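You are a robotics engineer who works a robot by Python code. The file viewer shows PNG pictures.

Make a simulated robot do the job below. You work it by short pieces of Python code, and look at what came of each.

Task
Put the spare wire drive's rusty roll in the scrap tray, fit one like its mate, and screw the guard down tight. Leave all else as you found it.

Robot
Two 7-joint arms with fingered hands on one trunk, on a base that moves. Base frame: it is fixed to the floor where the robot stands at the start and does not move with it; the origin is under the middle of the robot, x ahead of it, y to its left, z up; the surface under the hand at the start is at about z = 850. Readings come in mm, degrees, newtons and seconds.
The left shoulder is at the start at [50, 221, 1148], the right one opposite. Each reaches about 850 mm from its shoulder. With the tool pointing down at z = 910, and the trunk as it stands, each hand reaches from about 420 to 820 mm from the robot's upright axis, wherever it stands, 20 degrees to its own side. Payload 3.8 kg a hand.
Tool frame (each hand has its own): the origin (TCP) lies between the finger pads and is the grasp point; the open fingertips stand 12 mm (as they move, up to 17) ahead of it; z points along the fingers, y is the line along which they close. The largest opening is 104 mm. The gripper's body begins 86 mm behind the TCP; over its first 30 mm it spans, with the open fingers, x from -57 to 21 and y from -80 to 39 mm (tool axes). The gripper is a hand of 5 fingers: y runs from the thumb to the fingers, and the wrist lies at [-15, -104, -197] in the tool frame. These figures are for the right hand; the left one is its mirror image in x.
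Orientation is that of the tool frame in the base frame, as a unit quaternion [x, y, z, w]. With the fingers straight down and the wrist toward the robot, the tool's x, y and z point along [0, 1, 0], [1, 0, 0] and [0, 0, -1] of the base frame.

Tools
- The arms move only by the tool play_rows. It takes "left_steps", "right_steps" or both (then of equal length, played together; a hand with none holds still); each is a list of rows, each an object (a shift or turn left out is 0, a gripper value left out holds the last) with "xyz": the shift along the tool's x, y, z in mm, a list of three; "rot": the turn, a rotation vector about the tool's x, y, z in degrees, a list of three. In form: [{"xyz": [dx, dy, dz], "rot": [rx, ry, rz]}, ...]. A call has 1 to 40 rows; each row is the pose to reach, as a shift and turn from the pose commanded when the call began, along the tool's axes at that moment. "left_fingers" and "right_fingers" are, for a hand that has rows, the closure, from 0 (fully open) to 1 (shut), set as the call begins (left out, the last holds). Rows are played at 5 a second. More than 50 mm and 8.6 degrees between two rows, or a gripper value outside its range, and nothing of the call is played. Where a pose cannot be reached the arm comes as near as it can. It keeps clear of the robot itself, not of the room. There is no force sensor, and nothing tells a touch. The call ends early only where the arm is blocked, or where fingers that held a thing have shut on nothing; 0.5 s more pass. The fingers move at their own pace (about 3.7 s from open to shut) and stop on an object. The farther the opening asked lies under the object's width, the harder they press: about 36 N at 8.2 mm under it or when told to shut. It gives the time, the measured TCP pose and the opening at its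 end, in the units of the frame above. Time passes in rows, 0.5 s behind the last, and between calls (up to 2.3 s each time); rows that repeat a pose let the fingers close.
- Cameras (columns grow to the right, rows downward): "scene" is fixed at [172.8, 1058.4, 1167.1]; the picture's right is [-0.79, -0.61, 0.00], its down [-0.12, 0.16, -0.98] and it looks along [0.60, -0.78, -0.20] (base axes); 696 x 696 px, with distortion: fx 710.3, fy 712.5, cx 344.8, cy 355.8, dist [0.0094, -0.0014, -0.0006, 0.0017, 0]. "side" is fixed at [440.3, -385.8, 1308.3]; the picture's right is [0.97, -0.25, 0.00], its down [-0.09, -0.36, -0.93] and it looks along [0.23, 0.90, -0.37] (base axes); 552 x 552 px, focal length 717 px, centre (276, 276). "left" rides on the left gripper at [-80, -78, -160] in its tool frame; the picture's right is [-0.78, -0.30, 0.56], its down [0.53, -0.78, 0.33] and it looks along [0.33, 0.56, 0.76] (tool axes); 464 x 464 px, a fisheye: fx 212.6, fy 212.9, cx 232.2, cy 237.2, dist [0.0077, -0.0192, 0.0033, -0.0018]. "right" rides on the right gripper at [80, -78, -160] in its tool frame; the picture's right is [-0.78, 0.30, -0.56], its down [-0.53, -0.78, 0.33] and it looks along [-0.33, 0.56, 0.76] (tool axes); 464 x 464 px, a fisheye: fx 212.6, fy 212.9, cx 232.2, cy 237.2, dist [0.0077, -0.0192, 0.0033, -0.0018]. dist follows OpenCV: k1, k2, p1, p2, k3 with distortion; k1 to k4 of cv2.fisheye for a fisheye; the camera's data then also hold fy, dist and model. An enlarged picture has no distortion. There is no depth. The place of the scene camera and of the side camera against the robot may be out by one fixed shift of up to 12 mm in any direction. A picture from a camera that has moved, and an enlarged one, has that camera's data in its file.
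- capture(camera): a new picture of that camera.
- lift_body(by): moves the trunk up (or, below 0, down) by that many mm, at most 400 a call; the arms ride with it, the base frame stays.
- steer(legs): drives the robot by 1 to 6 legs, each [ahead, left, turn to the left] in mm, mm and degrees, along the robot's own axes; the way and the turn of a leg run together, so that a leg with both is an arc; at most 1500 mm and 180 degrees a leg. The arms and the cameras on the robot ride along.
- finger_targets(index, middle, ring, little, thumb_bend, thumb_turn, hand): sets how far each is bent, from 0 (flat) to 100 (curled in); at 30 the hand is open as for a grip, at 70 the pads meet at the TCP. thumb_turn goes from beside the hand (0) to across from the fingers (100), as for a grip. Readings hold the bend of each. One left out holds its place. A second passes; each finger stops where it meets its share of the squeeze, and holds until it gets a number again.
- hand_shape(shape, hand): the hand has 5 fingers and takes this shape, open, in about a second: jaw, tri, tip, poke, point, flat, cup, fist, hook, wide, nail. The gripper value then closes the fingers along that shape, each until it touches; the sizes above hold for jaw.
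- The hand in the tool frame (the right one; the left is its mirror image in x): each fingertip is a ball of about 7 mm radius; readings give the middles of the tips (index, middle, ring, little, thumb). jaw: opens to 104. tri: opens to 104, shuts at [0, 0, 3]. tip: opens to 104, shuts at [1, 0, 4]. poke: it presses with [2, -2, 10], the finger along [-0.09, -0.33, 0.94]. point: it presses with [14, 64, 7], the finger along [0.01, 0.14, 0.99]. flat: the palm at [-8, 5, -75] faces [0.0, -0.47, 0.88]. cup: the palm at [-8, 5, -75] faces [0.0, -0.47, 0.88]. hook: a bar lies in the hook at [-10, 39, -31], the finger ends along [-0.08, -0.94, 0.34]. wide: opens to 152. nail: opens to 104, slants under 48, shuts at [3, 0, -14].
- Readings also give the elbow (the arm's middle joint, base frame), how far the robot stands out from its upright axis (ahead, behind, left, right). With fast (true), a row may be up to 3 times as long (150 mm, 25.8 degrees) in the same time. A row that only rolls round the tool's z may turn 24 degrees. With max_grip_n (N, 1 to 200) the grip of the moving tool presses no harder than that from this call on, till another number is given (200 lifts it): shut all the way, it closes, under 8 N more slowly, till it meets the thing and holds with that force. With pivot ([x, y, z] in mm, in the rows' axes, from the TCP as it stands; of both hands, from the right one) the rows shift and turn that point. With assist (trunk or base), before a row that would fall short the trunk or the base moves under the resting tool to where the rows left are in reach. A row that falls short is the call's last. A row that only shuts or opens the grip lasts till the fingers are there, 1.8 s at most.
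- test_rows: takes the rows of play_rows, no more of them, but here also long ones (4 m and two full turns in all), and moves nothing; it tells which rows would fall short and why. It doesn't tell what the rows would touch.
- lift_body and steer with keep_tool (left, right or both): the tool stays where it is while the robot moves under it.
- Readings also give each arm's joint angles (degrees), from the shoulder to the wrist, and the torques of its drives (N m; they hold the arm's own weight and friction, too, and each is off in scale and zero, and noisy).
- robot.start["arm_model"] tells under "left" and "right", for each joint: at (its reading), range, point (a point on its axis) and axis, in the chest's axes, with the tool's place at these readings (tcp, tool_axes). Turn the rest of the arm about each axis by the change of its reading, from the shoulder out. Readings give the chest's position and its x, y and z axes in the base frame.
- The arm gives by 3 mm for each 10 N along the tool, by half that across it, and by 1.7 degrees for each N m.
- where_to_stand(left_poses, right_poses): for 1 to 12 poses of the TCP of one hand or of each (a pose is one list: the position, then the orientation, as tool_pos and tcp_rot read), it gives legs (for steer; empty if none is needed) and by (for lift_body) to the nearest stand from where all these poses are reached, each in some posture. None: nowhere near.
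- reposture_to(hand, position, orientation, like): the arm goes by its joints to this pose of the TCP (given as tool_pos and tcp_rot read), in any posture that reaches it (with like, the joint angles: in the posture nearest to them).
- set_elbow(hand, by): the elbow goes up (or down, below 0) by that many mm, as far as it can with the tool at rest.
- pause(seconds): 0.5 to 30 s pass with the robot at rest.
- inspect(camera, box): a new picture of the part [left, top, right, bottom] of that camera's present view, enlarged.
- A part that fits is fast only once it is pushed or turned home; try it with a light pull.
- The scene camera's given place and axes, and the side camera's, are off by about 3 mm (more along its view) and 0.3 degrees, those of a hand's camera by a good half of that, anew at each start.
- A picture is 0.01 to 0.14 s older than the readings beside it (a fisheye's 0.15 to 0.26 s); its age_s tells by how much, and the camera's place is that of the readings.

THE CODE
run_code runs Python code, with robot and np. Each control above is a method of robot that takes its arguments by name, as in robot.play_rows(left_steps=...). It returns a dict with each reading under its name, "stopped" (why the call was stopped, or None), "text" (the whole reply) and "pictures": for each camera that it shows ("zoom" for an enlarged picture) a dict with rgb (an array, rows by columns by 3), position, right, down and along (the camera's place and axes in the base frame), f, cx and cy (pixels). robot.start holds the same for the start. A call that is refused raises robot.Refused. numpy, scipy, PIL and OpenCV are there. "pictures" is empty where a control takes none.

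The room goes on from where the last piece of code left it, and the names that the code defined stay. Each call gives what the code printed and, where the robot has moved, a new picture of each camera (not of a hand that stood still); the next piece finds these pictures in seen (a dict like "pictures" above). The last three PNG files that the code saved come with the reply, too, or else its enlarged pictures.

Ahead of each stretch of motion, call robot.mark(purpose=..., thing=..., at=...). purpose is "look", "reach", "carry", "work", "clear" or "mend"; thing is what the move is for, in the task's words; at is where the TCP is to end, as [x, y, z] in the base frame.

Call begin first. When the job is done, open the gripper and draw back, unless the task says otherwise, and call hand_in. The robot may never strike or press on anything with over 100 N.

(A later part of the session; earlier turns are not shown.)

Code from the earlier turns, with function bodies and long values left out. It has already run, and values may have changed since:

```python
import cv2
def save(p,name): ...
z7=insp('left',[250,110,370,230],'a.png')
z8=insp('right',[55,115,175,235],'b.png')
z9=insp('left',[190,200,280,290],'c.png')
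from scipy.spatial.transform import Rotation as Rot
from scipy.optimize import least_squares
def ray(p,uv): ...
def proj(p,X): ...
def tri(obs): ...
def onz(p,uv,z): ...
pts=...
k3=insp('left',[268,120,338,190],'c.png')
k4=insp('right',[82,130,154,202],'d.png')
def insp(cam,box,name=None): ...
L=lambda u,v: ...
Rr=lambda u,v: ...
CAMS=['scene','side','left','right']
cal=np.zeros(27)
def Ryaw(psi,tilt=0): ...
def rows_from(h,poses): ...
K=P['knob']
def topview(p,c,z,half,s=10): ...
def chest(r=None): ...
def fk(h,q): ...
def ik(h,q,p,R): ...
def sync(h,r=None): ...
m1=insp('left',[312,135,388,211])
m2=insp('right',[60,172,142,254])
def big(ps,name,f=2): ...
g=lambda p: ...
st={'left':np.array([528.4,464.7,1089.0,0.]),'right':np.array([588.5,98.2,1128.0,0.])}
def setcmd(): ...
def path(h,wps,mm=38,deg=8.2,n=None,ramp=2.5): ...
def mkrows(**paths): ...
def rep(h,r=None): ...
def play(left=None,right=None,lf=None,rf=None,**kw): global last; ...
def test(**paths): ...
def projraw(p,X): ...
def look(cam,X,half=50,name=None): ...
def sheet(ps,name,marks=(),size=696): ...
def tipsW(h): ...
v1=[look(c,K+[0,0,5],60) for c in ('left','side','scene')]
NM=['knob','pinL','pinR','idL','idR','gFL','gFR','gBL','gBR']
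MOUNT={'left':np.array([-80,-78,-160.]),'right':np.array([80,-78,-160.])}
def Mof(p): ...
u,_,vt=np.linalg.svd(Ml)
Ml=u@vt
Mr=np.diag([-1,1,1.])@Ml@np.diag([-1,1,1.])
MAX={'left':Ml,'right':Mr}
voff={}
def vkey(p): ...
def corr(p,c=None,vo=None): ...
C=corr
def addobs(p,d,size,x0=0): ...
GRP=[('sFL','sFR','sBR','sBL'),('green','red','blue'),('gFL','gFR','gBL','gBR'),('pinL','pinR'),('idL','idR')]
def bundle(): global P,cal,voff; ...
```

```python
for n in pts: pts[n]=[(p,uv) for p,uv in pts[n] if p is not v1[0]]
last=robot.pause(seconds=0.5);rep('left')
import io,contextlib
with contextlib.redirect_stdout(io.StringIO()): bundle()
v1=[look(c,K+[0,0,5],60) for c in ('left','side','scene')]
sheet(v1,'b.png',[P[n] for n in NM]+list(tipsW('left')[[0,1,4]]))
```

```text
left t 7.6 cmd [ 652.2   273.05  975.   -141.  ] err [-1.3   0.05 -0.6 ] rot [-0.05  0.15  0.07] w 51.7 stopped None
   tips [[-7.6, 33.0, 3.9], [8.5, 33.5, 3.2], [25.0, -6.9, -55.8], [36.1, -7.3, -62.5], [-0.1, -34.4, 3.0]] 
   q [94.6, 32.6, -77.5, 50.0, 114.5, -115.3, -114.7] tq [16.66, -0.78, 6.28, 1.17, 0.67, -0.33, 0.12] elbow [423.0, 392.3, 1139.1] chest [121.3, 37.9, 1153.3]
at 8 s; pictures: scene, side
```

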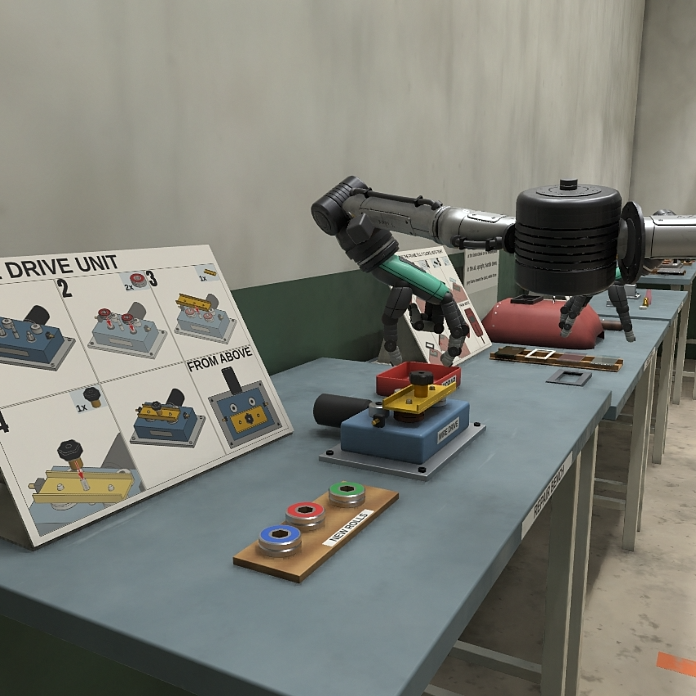

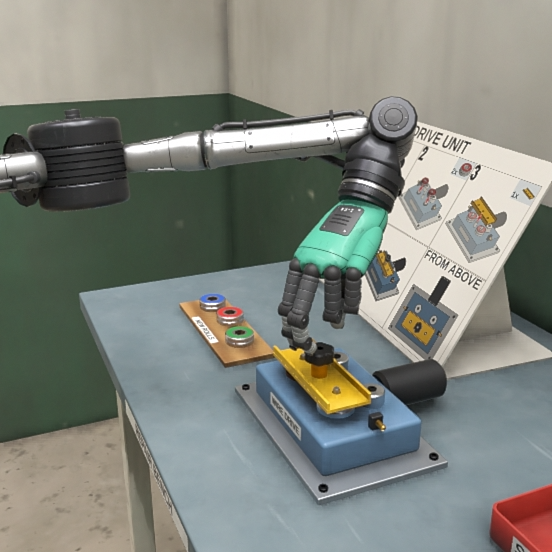

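View /workdir/runs/start0/b.png

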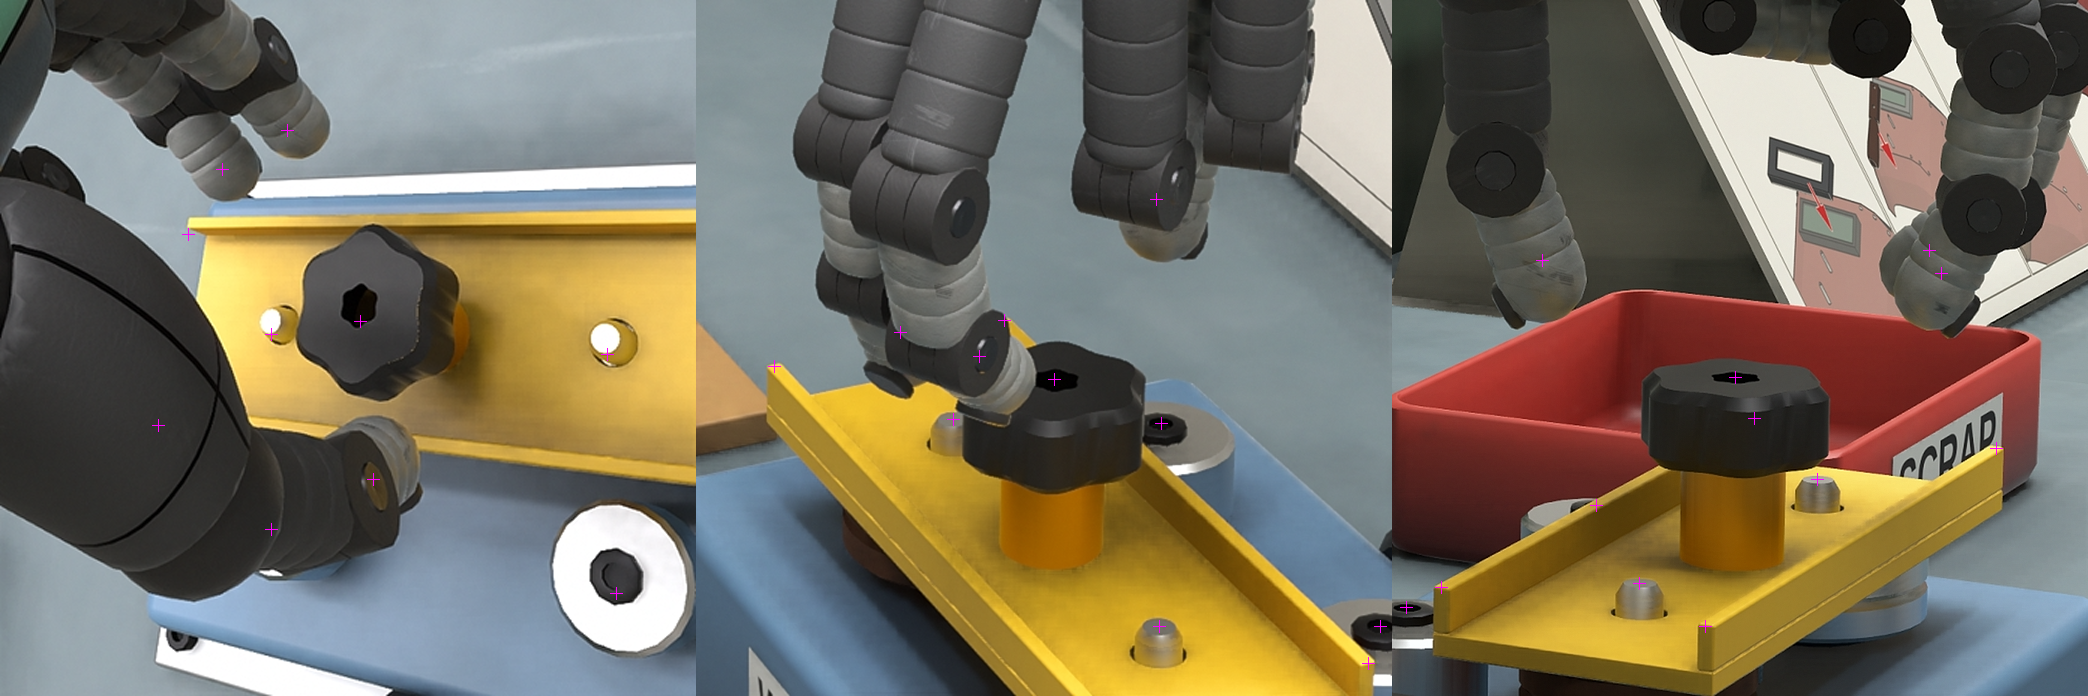

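```python
v1[0]['st']=st['left']+[-1.1,0,-0.5,0]
addobs(v1[0],dict(knob=(359,305),pinL=(605,338),pinR=(271,322),idL=(616,575),gFR=(189,222),sBR=(179,638)),696)
bundle()
sheet(v1,'b.png',[P[n] for n in NM]+list(tipsW('left')[[0,1,4]]+[-1.1,0,-.5]))
x,Rx,_,_=fk('left',last['left_joint angles']);print(x-st['left'][:3])
```

```text
cost 32.45425539545942 234 sd [0.51 0.47 1.44]
[-3.52  7.22  0.44]
[[-0.01 -0.64 -0.11 -0.18 -0.16 -0.12]
 [-0.65  0.28  2.   -0.09 -0.05 -0.09]
 [-0.09  2.   -2.12  0.01  0.04  0.1 ]
 [ 0.15  0.42  0.11  0.03  0.05 -0.05]]
[[-0.14 -0.04  0.05 -0.04  0.02  0.02]
 [-0.    0.04 -0.08  0.03 -0.   -0.02]
 [ 0.2   0.    0.03 -0.02  0.02 -0.06]
 [ 0.08  0.24  0.05  0.01 -0.03  0.03]
 [-0.12 -0.29 -0.07 -0.03  0.02 -0.01]]
knob [651.31 272.91 952.11] [0.24 0.08 0.3  0.15 0.1  0.25 0.12]
pinL [645.05 312.14 924.89] [0.16 0.04 0.22 0.08 0.33 0.14 0.18]
pinR [657.67 233.44 924.98] [0.2  0.21 0.26 0.16 0.2  0.16 0.14]
sFL [589.62 367.45 860.67] [0.16 0.4  0.33 0.56 0.2 ]
sFR [622.32 163.2  860.7 ] [0.38 0.43 0.5  0.63]
sBR [749.28 183.66 860.62] [0.36 0.8  0.62]
sBL [714.88 389.36 860.81] [0.33 0.79 0.64 0.17]
green [607.89 492.44 870.97] [0.15 0.21 0.36]
red [607.81 561.41 870.9 ] [0.12 0.04 0.11]
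blue [591.47 616.55 870.8 ] [0.01 0.01]
gFL [617.54 335.69 927.43] [0.21 0.03 0.56 0.44 0.22 0.22]
gFR [638.66 202.26 927.51] [0.2  0.22 0.31 0.52 0.2  0.39 0.19]
gBL [664.05 342.81 927.69] [0.27 0.14 0.27 0.24 0.23 0.31]
gBR [685.37 209.75 927.59] [0.44 0.14 0.32 0.12 0.05]
idL [687.54 318.88 914.92] [0.6  0.2  0.11 0.14 0.25 0.4  0.18]
idR [700.11 240.25 914.97] [0.14 0.13 0.12 0.3  0.13]
[-0.33 -1.19 -1.56]
at 8 s; pictures: none, as the robot has not moved
```

View /workdir/runs/start0/b.png

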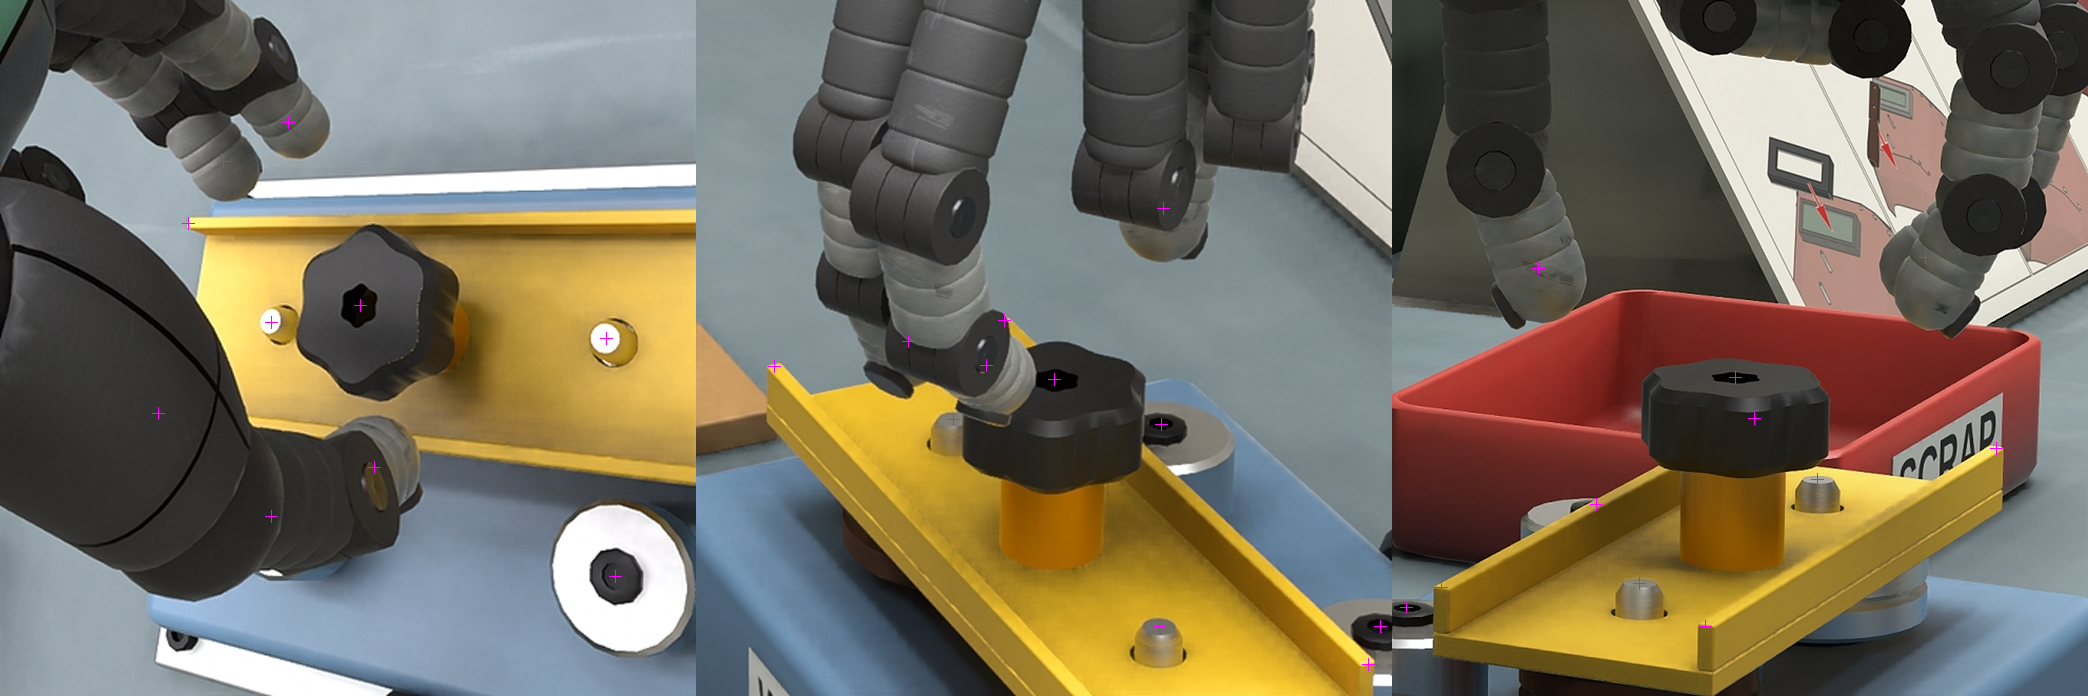

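```python
K=P['knob'].copy();KX=np.array([651.8,272.9])
robot.mark(purpose='reach',thing='guard knob',at=[KX[0],KX[1],949.5])
play(left=path('left',[[*KX,949.5,-141]],mm=12),lf=0.6)
play(left=[st['left']]*2,lf=1.0)
def knobpics(name,cams=('left','side','scene')):
    v=[look(c,K+[0,0,-5],40) for c in cams];sheet(v,name,[K]);return v
v2=knobpics('a.png')
```

```text
left t 8.7 cmd [ 651.8  272.9  949.5 -141. ] err [-0.4  0.4 -1.5] rot [-0.05  0.15  0.07] w 39.3 stopped None
   tips [[-9.1, 27.8, 4.3], [9.0, 28.4, 3.2], [25.1, -6.7, -55.0], [38.0, -7.9, -62.3], [-0.2, -28.4, 4.9]] 
   q [92.1, 32.7, -77.5, 50.2, 113.2, -113.3, -116.1] tq [16.94, -0.5, 6.12, 1.24, 0.62, -0.28, 0.06] elbow [417.9, 395.0, 1127.5] chest [121.3, 37.9, 1153.3]
left t 10.4 cmd [ 651.8  272.9  949.5 -141. ] err [-0.6  2.1 -1.6] rot [-0.11  0.31  0.23] w 19.5 stopped None
   tips [[-10.1, 15.9, 4.2], [12.7, 18.6, 3.0], [25.5, -6.3, -61.9], [36.1, -8.1, -68.5], [-1.3, -19.1, 3.1]] 
   q [92.0, 32.8, -77.5, 50.3, 113.1, -113.4, -116.1] tq [17.51, -2.04, 7.15, 2.29, 1.46, 0.32, -0.08] elbow [421.4, 394.1, 1127.5] chest [119.7, 40.5, 1154.6]
at 10 s; pictures: scene, left, side
```

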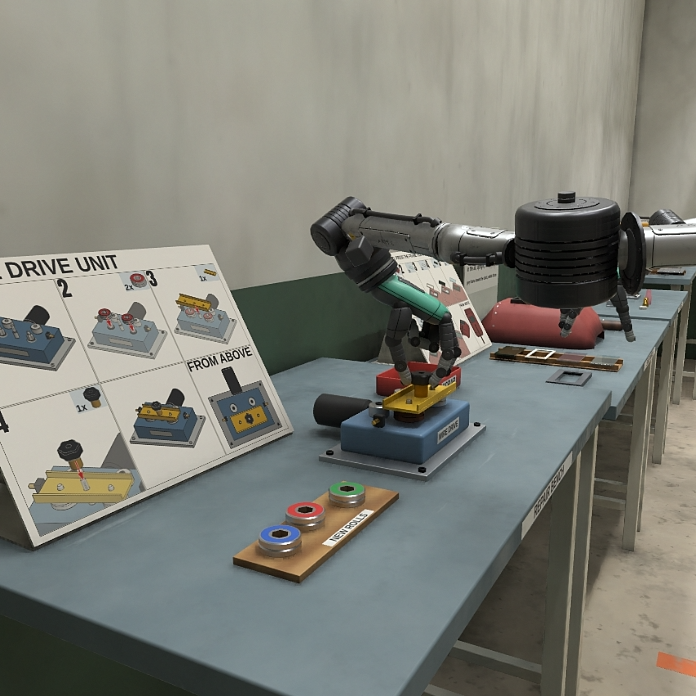

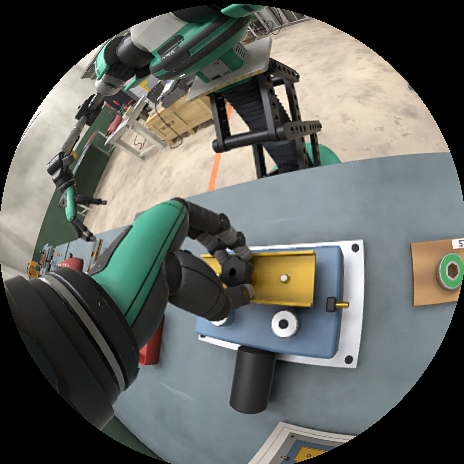

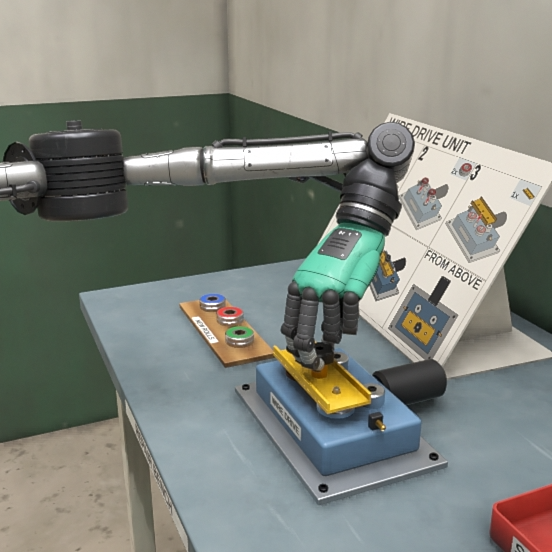

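View /workdir/runs/start0/a.png

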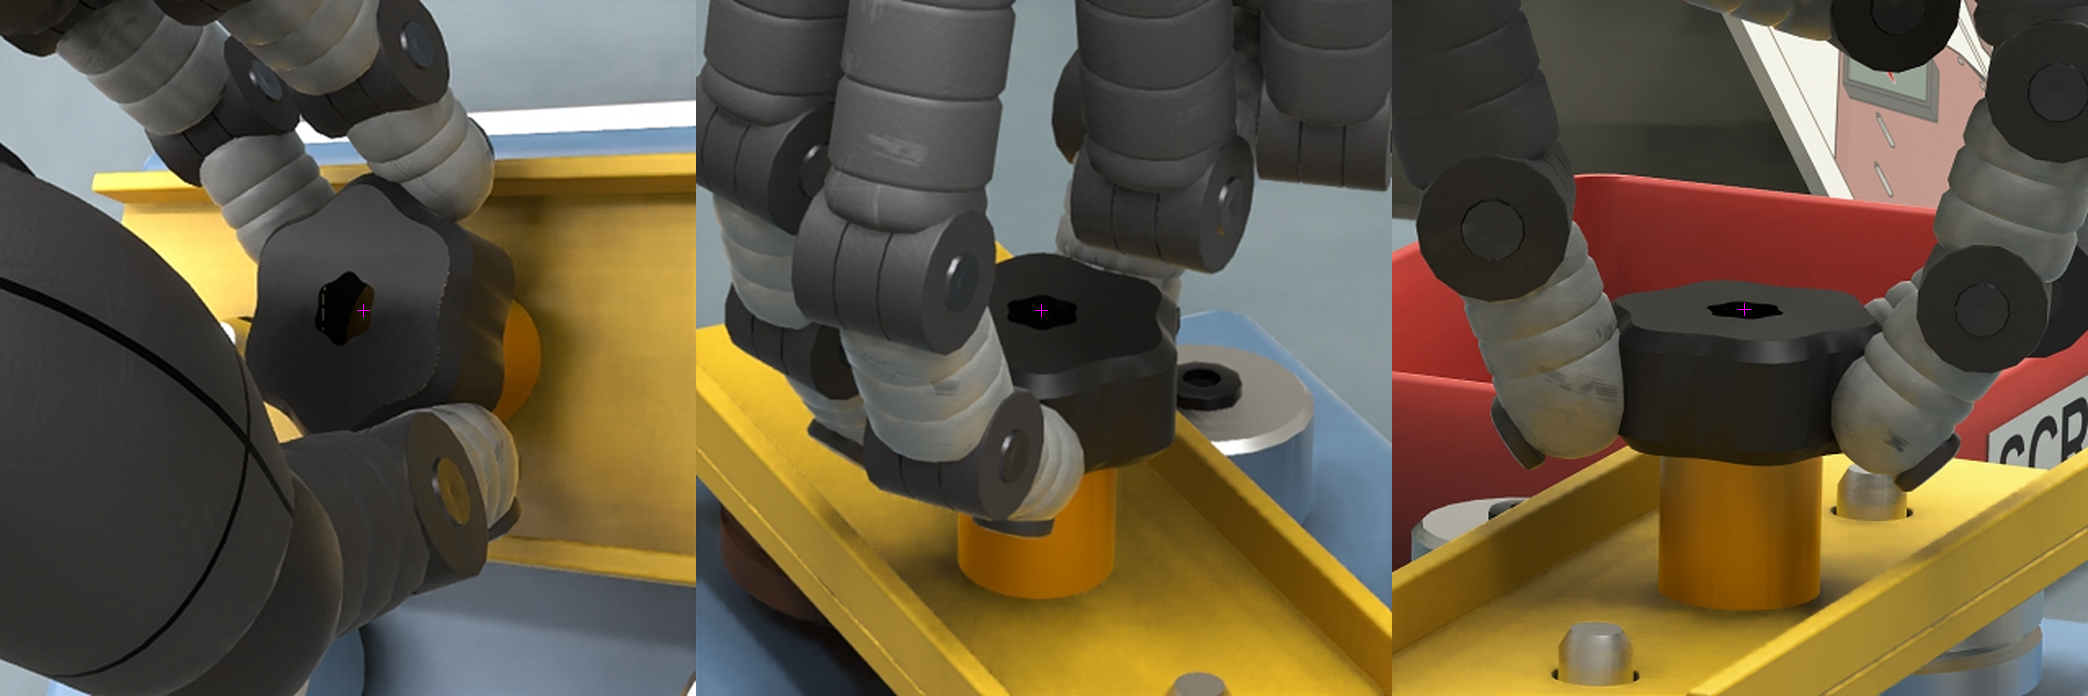

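```python
robot.mark(purpose='work',thing='guard knob',at=[KX[0],KX[1],950.2])
pl=path('left',[[*KX,950.2,-51]],deg=11)
try: play(left=pl)
except robot.Refused as e:
    print(e); play(left=path('left',[[*KX,950.2,-51]]))
v3=knobpics('a.png')
```

```text
left t 12.9 cmd [651.8 272.9 950.2 -51. ] err [-4.1 -2.6 -2. ] rot [ 0.03  0.25 -0.36] w 16.3 stopped None
   tips [[-13.5, 10.3, 1.3], [2.7, 21.1, 3.4], [24.8, -4.5, -66.7], [37.5, -4.7, -70.1], [6.0, -18.4, 1.9]] 
   q [86.2, 65.7, -76.1, 99.2, 98.7, -59.3, -21.7] tq [15.12, 1.3, 10.85, -1.06, -0.52, 2.14, -0.04] elbow [308.1, 514.0, 1123.5] chest [120.1, 39.7, 1153.9]
at 13 s; pictures: scene, left, side
```

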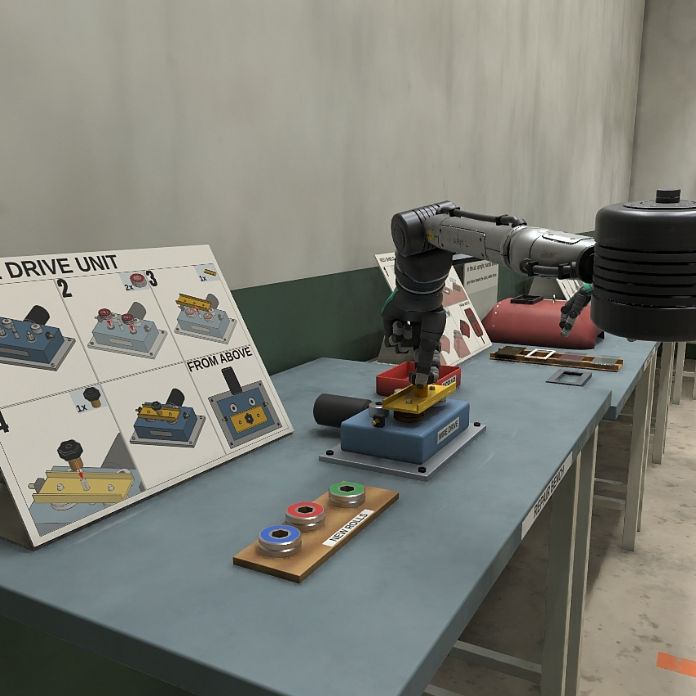

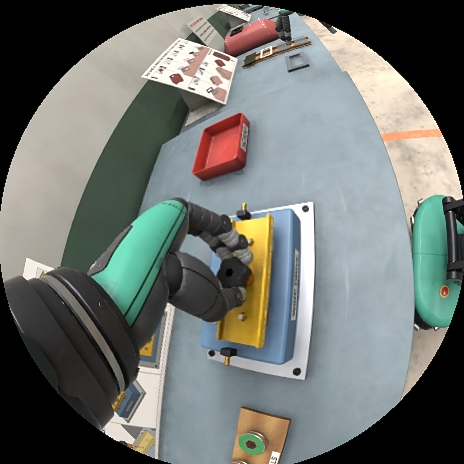

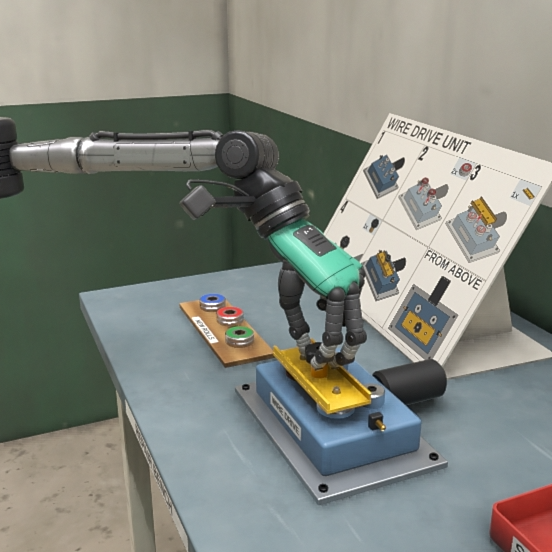

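View /workdir/runs/start0/a.png

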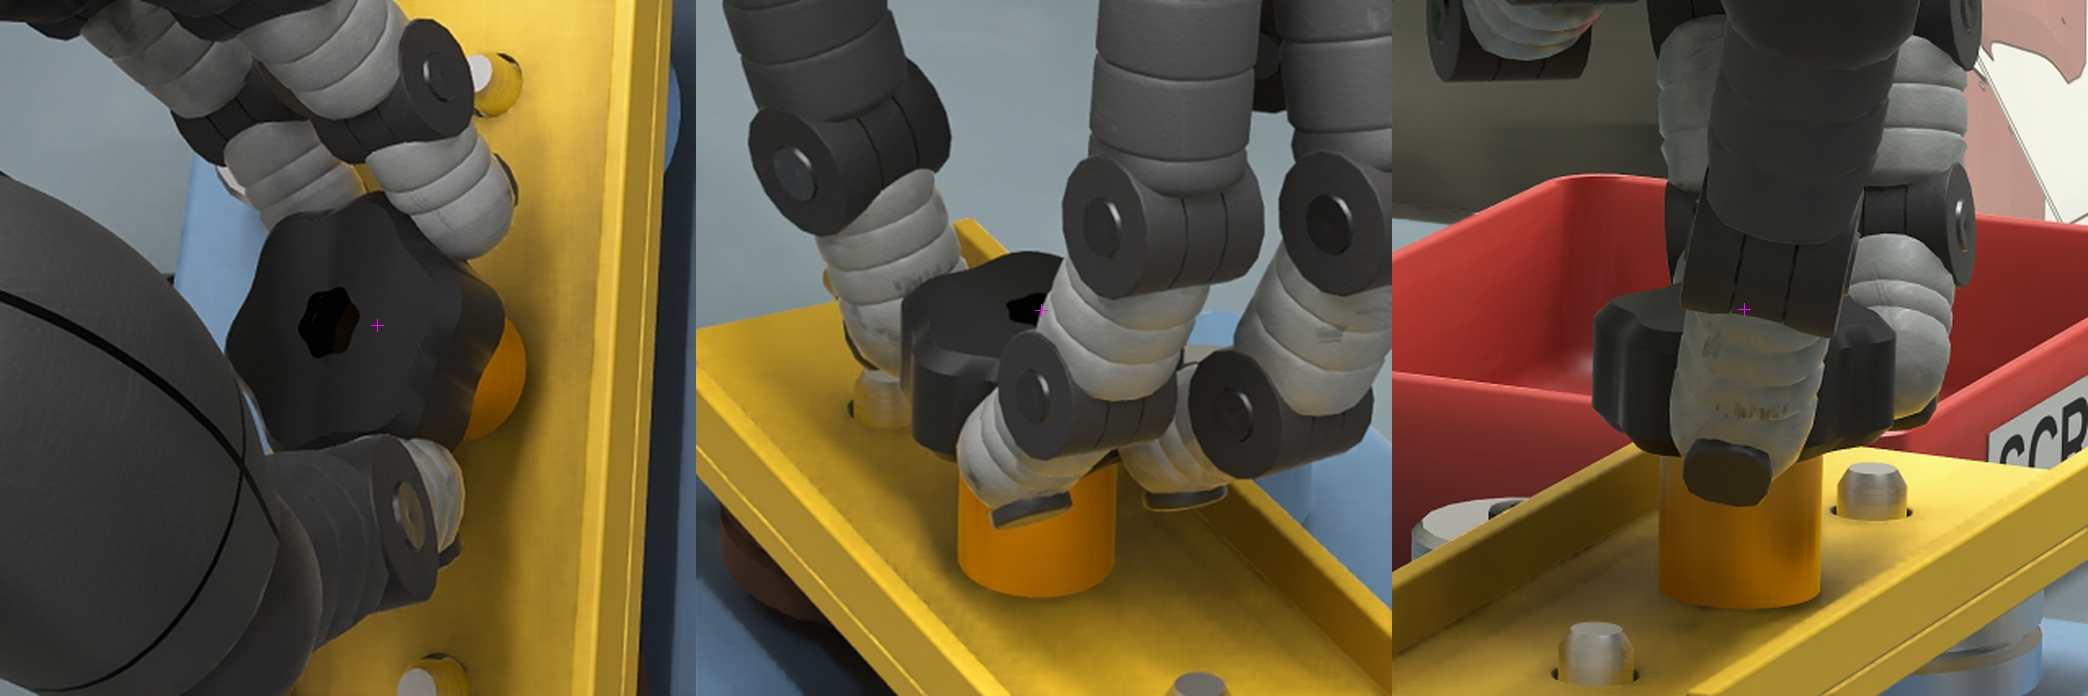

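```python
robot.mark(purpose='work',thing='guard knob',at=[KX[0],KX[1],951.2])
play(left=path('left',[[*KX,951.2,99]],deg=12),max_grip_n=14)
v4=knobpics('a.png')
```

```text
left t 16.3 cmd [651.8 272.9 951.2  99. ] err [ 3.8  1.3 -1.8] rot [ 0.26 -0.32 -0.05] w 20.8 stopped None
   tips [[-8.5, 15.1, 4.1], [8.4, 21.0, 4.3], [24.8, -4.5, -66.7], [37.5, -4.7, -70.1], [-0.6, -19.6, 3.1]] 
   q [106.3, 33.1, -101.5, 83.5, 76.7, -114.9, 144.8] tq [14.2, -0.53, 6.37, 1.06, 1.41, -2.81, -0.24] elbow [419.4, 397.2, 1178.9] chest [122.2, 38.7, 1153.2]
at 16 s; pictures: scene, left, side
```

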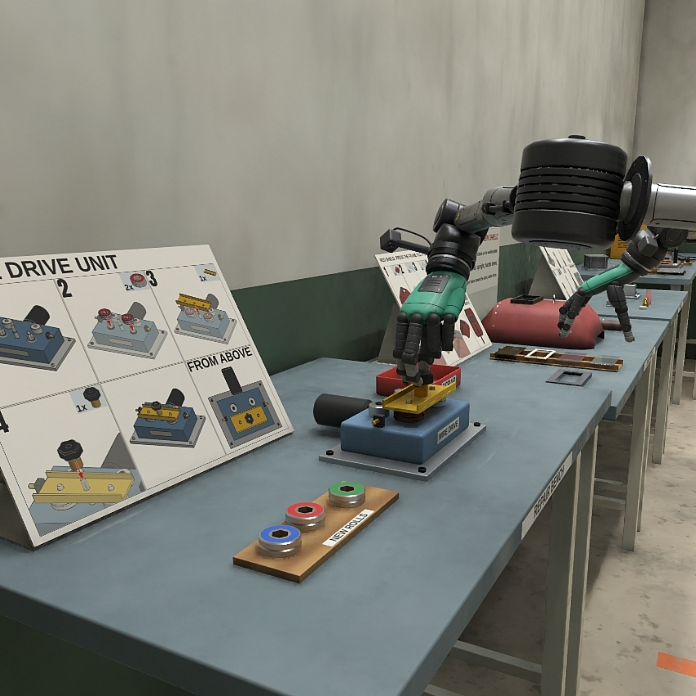

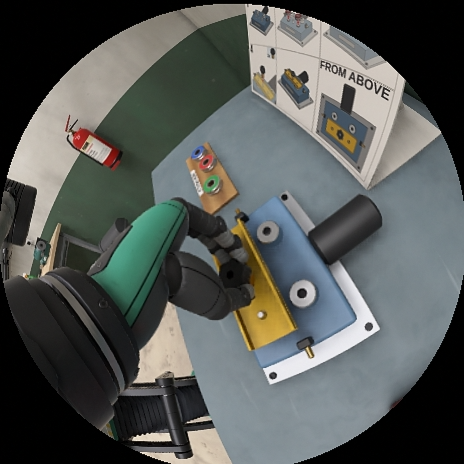

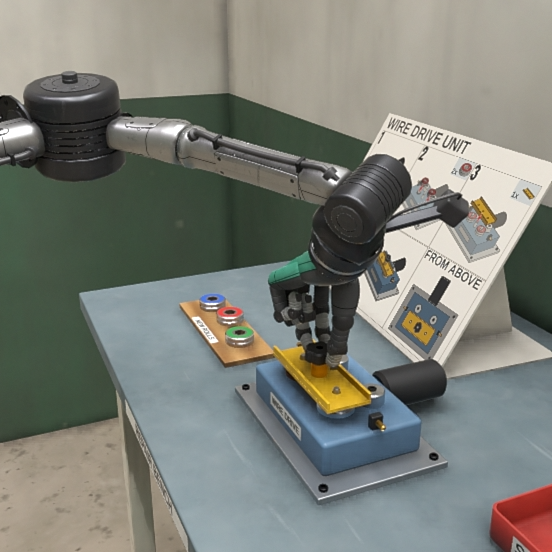

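View /workdir/runs/start0/a.png

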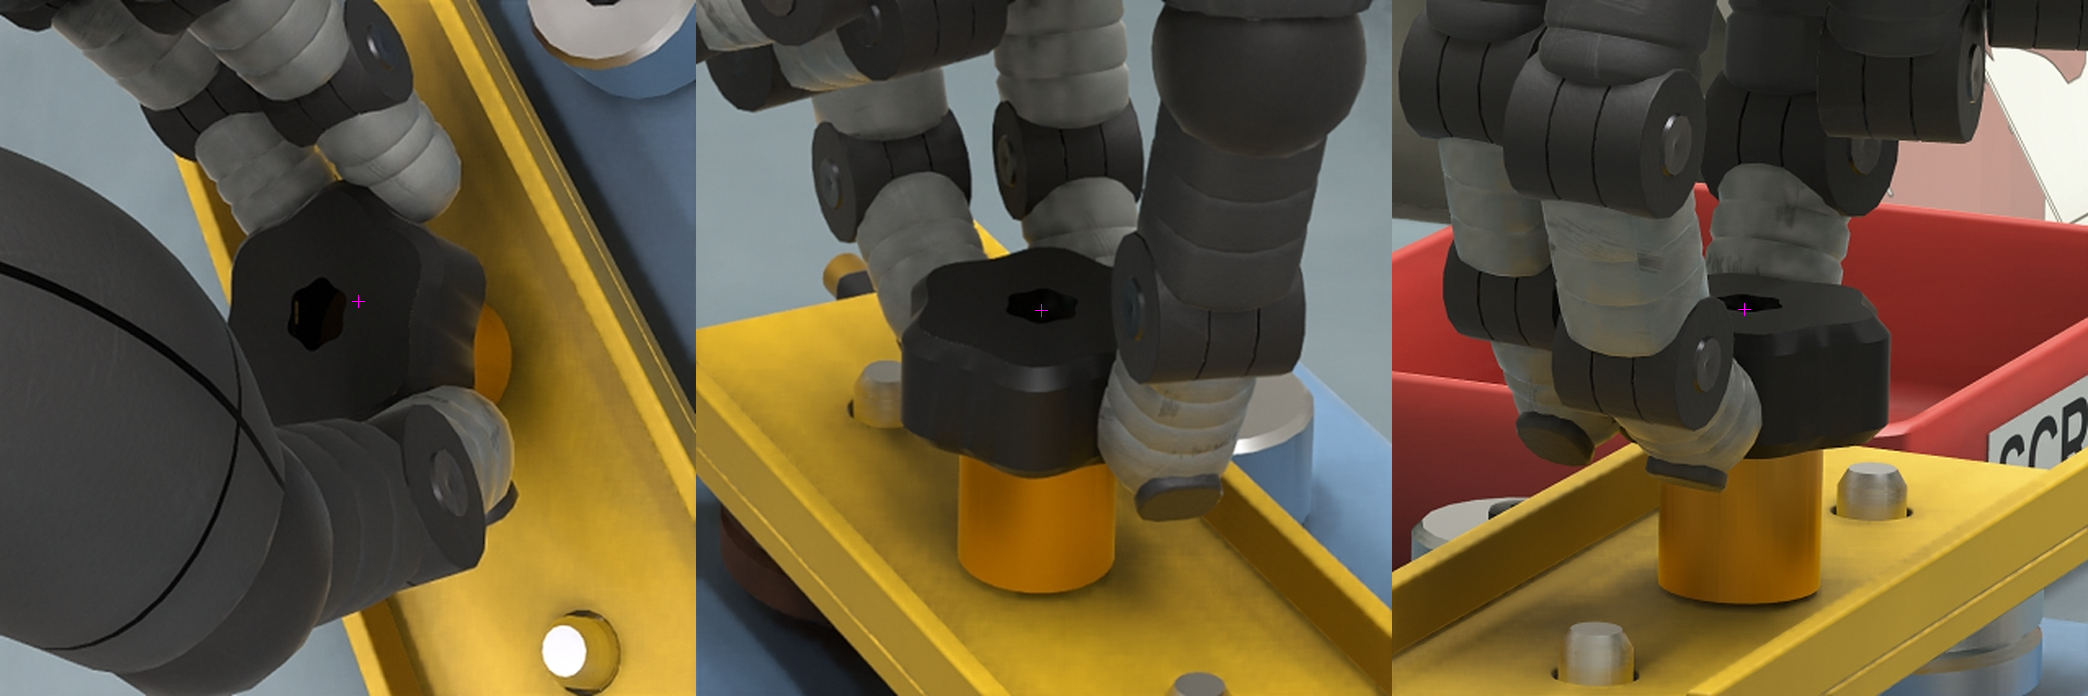

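```python
def stemz(p):
    q=C(p);d=q['position'][:2]-K[:2];d/=np.linalg.norm(d)
    zs=np.arange(915,940,0.05);out=[]
    for a in (-25,-12,0,12,25):
        dd=Rot.from_euler('z',a,degrees=True).apply([*d,0])[:2]
        X=np.c_[np.tile(K[:2]+9*dd,(len(zs),1)),zs];uv=proj(q,X).astype(np.float32)
        c=cv2.remap(p['rgb'].astype(np.float32),uv[:,:1],uv[:,1:],cv2.INTER_LINEAR)[:,0]
        out.append(c[:,1]/(c[:,0]+1))
    from scipy.ndimage import gaussian_filter1d
    gq=gaussian_filter1d(np.mean(out,0),3,order=1)
    return round(zs[np.argmin(gq)],2)
for v in (v1,v2,v3,v4): print([stemz(p) for p in v[1:]])
def kpose(z,yaw,off=1.2):
    return np.array([*(KX-Ryaw(yaw)[:2,0]*off),z,yaw])
def arc(z1,y1,deg,off=1.2):
    pl=path('left',[[*st['left'][:2],z1,y1]],deg=deg)
    return np.array([kpose(w[2],w[3],off) for w in pl])
def regrip(z,yaw,force=14):
    robot.mark(purpose='reach',thing='guard knob',at=[KX[0],KX[1],z])
    play(left=[st['left']],lf=0.56)
    play(left=path('left',[[*KX,z,yaw]],deg=20))
    play(left=[st['left']],lf=1.0,max_grip_n=force)
def stroke(z,yaw,deg=15):
    robot.mark(purpose='work',thing='guard knob',at=[KX[0],KX[1],z])
    play(left=path('left',[[*KX,z,yaw]],deg=deg))
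regrip(952.0,-141)
stroke(954.3,99)
v5=knobpics('a.png');print([stemz(p) for p in v5[1:]])
```

```text
[np.float64(919.85), np.float64(920.0)]
[np.float64(919.75), np.float64(920.0)]
[np.float64(919.85), np.float64(920.1)]
[np.float64(920.35), np.float64(920.5)]
left t 18.0 cmd [651.8 272.9 951.2  99. ] err [-0.6 -0.6 -1.2] rot [-0.11 -0.01 -0.17] w 46.9 stopped None
   tips [[-8.0, 29.2, 3.6], [9.0, 31.2, 4.3], [25.4, -6.2, -57.7], [36.7, -8.2, -62.5], [-0.1, -30.4, 2.6]] 
   q [106.2, 33.4, -101.3, 83.9, 77.2, -115.2, 144.8] tq [15.71, -0.89, 7.34, -0.46, -0.37, -0.6, 0.11] elbow [419.7, 397.9, 1180.7] chest [119.8, 38.5, 1153.8]
left t 21.3 cmd [ 651.8  272.9  952.  -141. ] err [-1.8  0.4 -0.3] rot [-0.21  0.1   0.07] w 46.8 stopped None
   tips [[-8.0, 29.2, 3.6], [9.0, 31.2, 4.3], [25.0, -6.6, -55.2], [35.4, -8.3, -62.5], [-0.1, -30.4, 2.6]] 
   q [102.7, 33.3, -100.1, 51.0, 129.4, -106.7, -120.0] tq [16.55, -0.94, 6.08, -0.36, 0.72, -0.36, 0.07] elbow [420.1, 397.7, 1164.5] chest [119.8, 40.4, 1154.8]
left t 23.0 cmd [ 651.8  272.9  952.  -141. ] err [-1.6  0.4 -0.8] rot [-0.05  0.15  0.33] w 26.7 stopped None
   tips [[-9.2, 18.2, 4.4], [8.4, 19.1, 4.4], [24.1, -6.8, -60.9], [35.8, -6.9, -66.5], [-0.6, -21.9, 3.1]] 
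   q [102.6, 33.2, -100.1, 50.9, 129.4, -106.7, -119.9] tq [17.17, -1.07, 6.48, -0.52, 0.68, -0.5, 0.16] elbow [420.1, 397.7, 1164.5] chest [120.0, 40.3, 1154.8]
left t 27.1 cmd [651.8 272.9 954.3  99. ] err [ 0.4 -0.5 -2.2] rot [ 0.12 -0.11  0.06] w 24.3 stopped None
   tips [[-8.0, 19.7, 4.4], [8.4, 19.1, 4.4], [25.5, -3.9, -66.7], [37.0, -5.2, -70.5], [-0.6, -21.9, 3.1]] 
   q [116.6, 30.2, -116.2, 83.8, 87.8, -107.1, 146.1] tq [15.86, -1.46, 7.21, -1.04, -0.02, -0.69, -0.02] elbow [414.8, 385.1, 1219.5] chest [120.7, 40.1, 1153.6]
[np.float64(921.1), np.float64(921.4)]
at 27 s; pictures: scene, left, side
```

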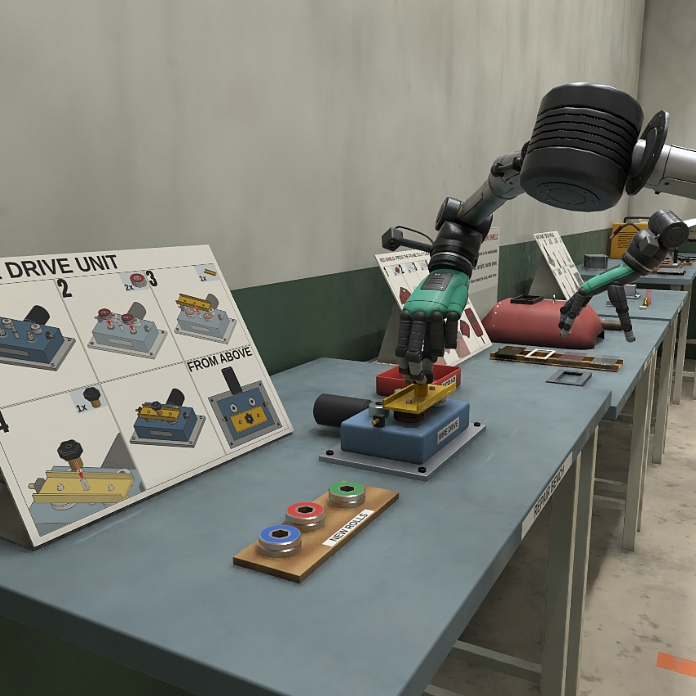

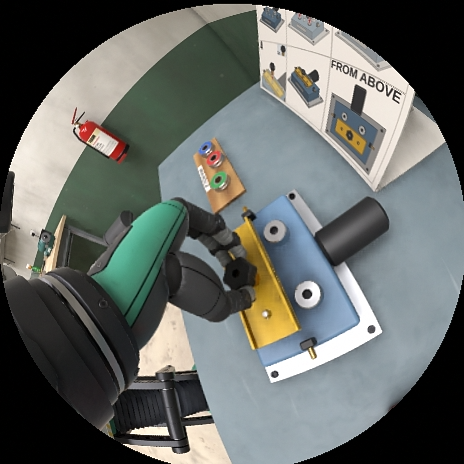

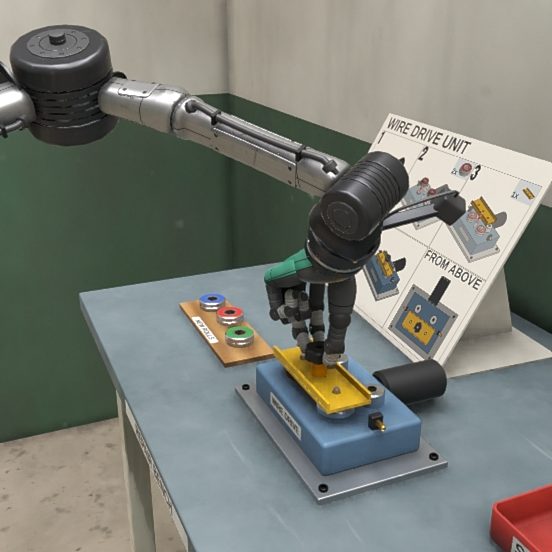

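View /workdir/runs/start0/a.png

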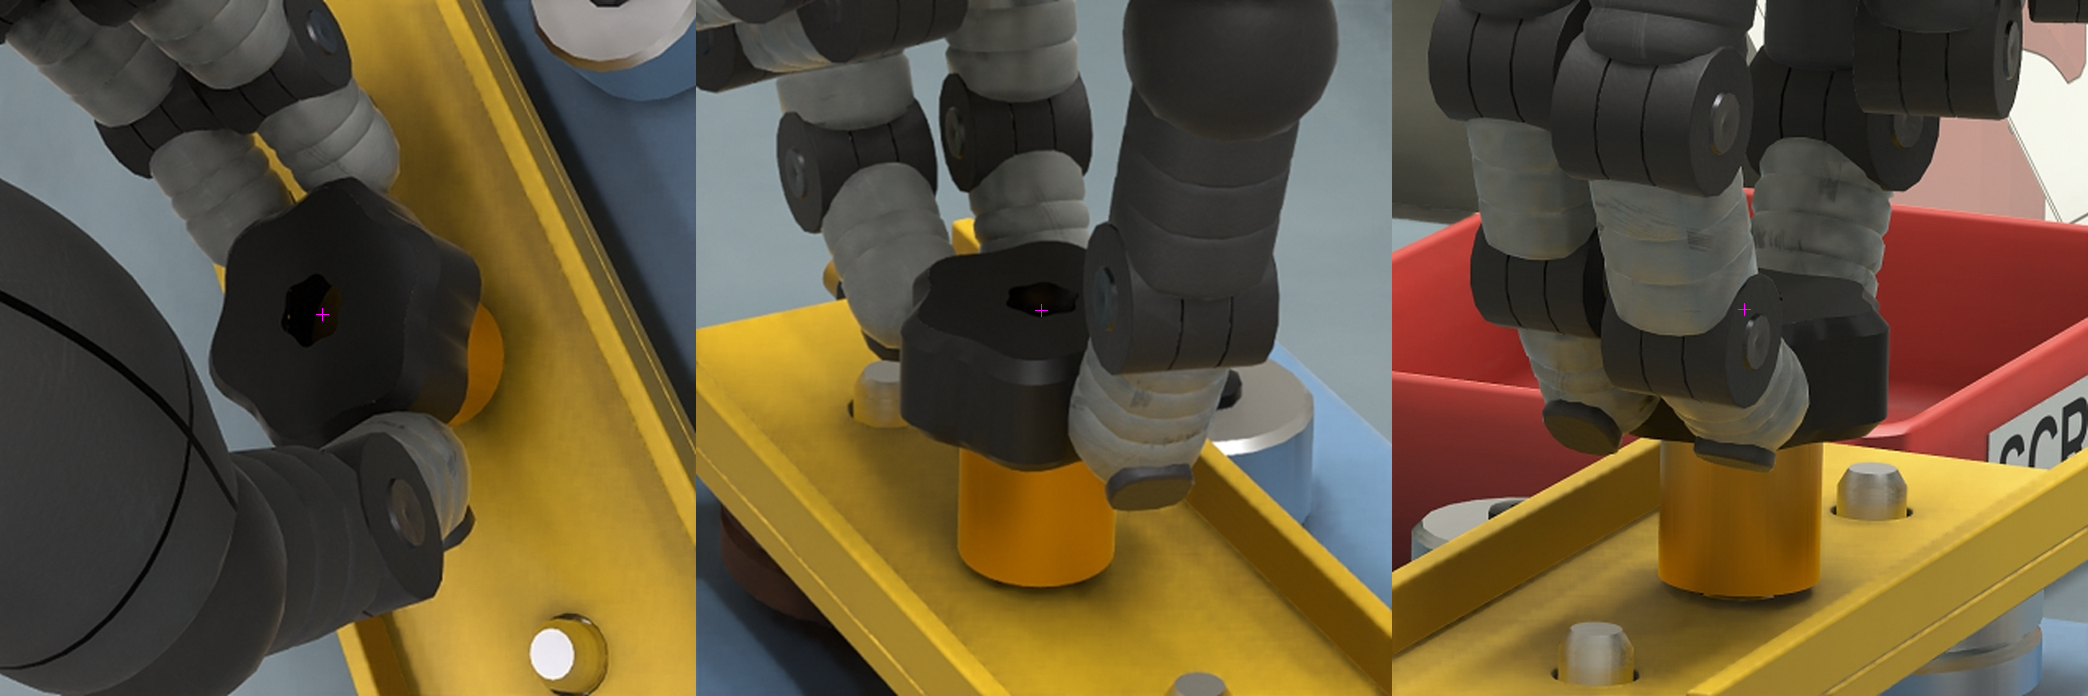

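```python
regrip(952.3,-141)
stroke(955.3,99)
v6=knobpics('a.png');print([stemz(p) for p in v6[1:]])
```

```text
left t 28.7 cmd [651.8 272.9 954.3  99. ] err [-0.2  0.3 -2.2] rot [ 0.12 -0.11 -0.17] w 45.3 stopped None
   tips [[-7.5, 29.4, 3.9], [9.1, 30.2, 4.0], [24.8, -7.2, -56.0], [35.5, -8.2, -60.9], [0.7, -31.5, 3.1]] 
   q [116.6, 30.2, -116.1, 83.9, 87.8, -107.1, 145.9] tq [15.63, -0.73, 6.84, -1.78, -0.38, -0.59, 0.12] elbow [416.2, 386.9, 1220.8] chest [119.8, 40.2, 1154.5]
left t 31.9 cmd [ 651.8  272.9  952.3 -141. ] err [ 0.8 -0.1 -0.9] rot [-0.46  0.09 -0.29] w 45.3 stopped None
   tips [[-7.5, 29.4, 3.9], [9.1, 30.2, 4.0], [24.8, -7.2, -56.0], [35.5, -8.2, -60.9], [0.7, -31.5, 3.1]] 
   q [103.9, 33.0, -102.6, 50.7, 131.4, -106.2, -121.0] tq [16.56, -1.09, 6.07, -1.0, 0.56, -0.46, 0.1] elbow [418.1, 395.6, 1169.3] chest [120.8, 38.9, 1153.5]
left t 33.6 cmd [ 651.8  272.9  952.3 -141. ] err [-0.9  0.7 -1.6] rot [-0.31  0.15  0.18] w 25.5 stopped None
   tips [[-9.7, 17.9, 4.0], [7.7, 18.5, 2.3], [25.5, -6.7, -60.0], [35.6, -6.5, -65.6], [-0.8, -22.5, 2.8]] 
   q [103.9, 32.9, -102.6, 50.7, 131.3, -106.1, -120.6] tq [17.97, -0.85, 6.35, -0.56, 0.75, -0.27, 0.05] elbow [418.1, 395.6, 1169.3] chest [120.5, 39.3, 1153.5]
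left t 37.6 cmd [651.8 272.9 955.3  99. ] err [ 0.3 -0.6 -2.3] rot [-0.01  0.11 -0.05] w 25.3 stopped None
   tips [[-9.7, 17.9, 4.0], [8.5, 19.0, 2.9], [24.9, -5.3, -66.3], [37.3, -5.5, -69.5], [-0.1, -21.5, 2.9]] 
   q [117.2, 30.0, -117.0, 83.8, 88.6, -106.7, 146.1] tq [17.59, -0.92, 7.81, -1.67, -0.45, -1.06, 0.09] elbow [415.3, 383.5, 1223.4] chest [120.8, 39.2, 1153.9]
[np.float64(921.9), np.float64(922.0)]
at 38 s; pictures: scene, side
```

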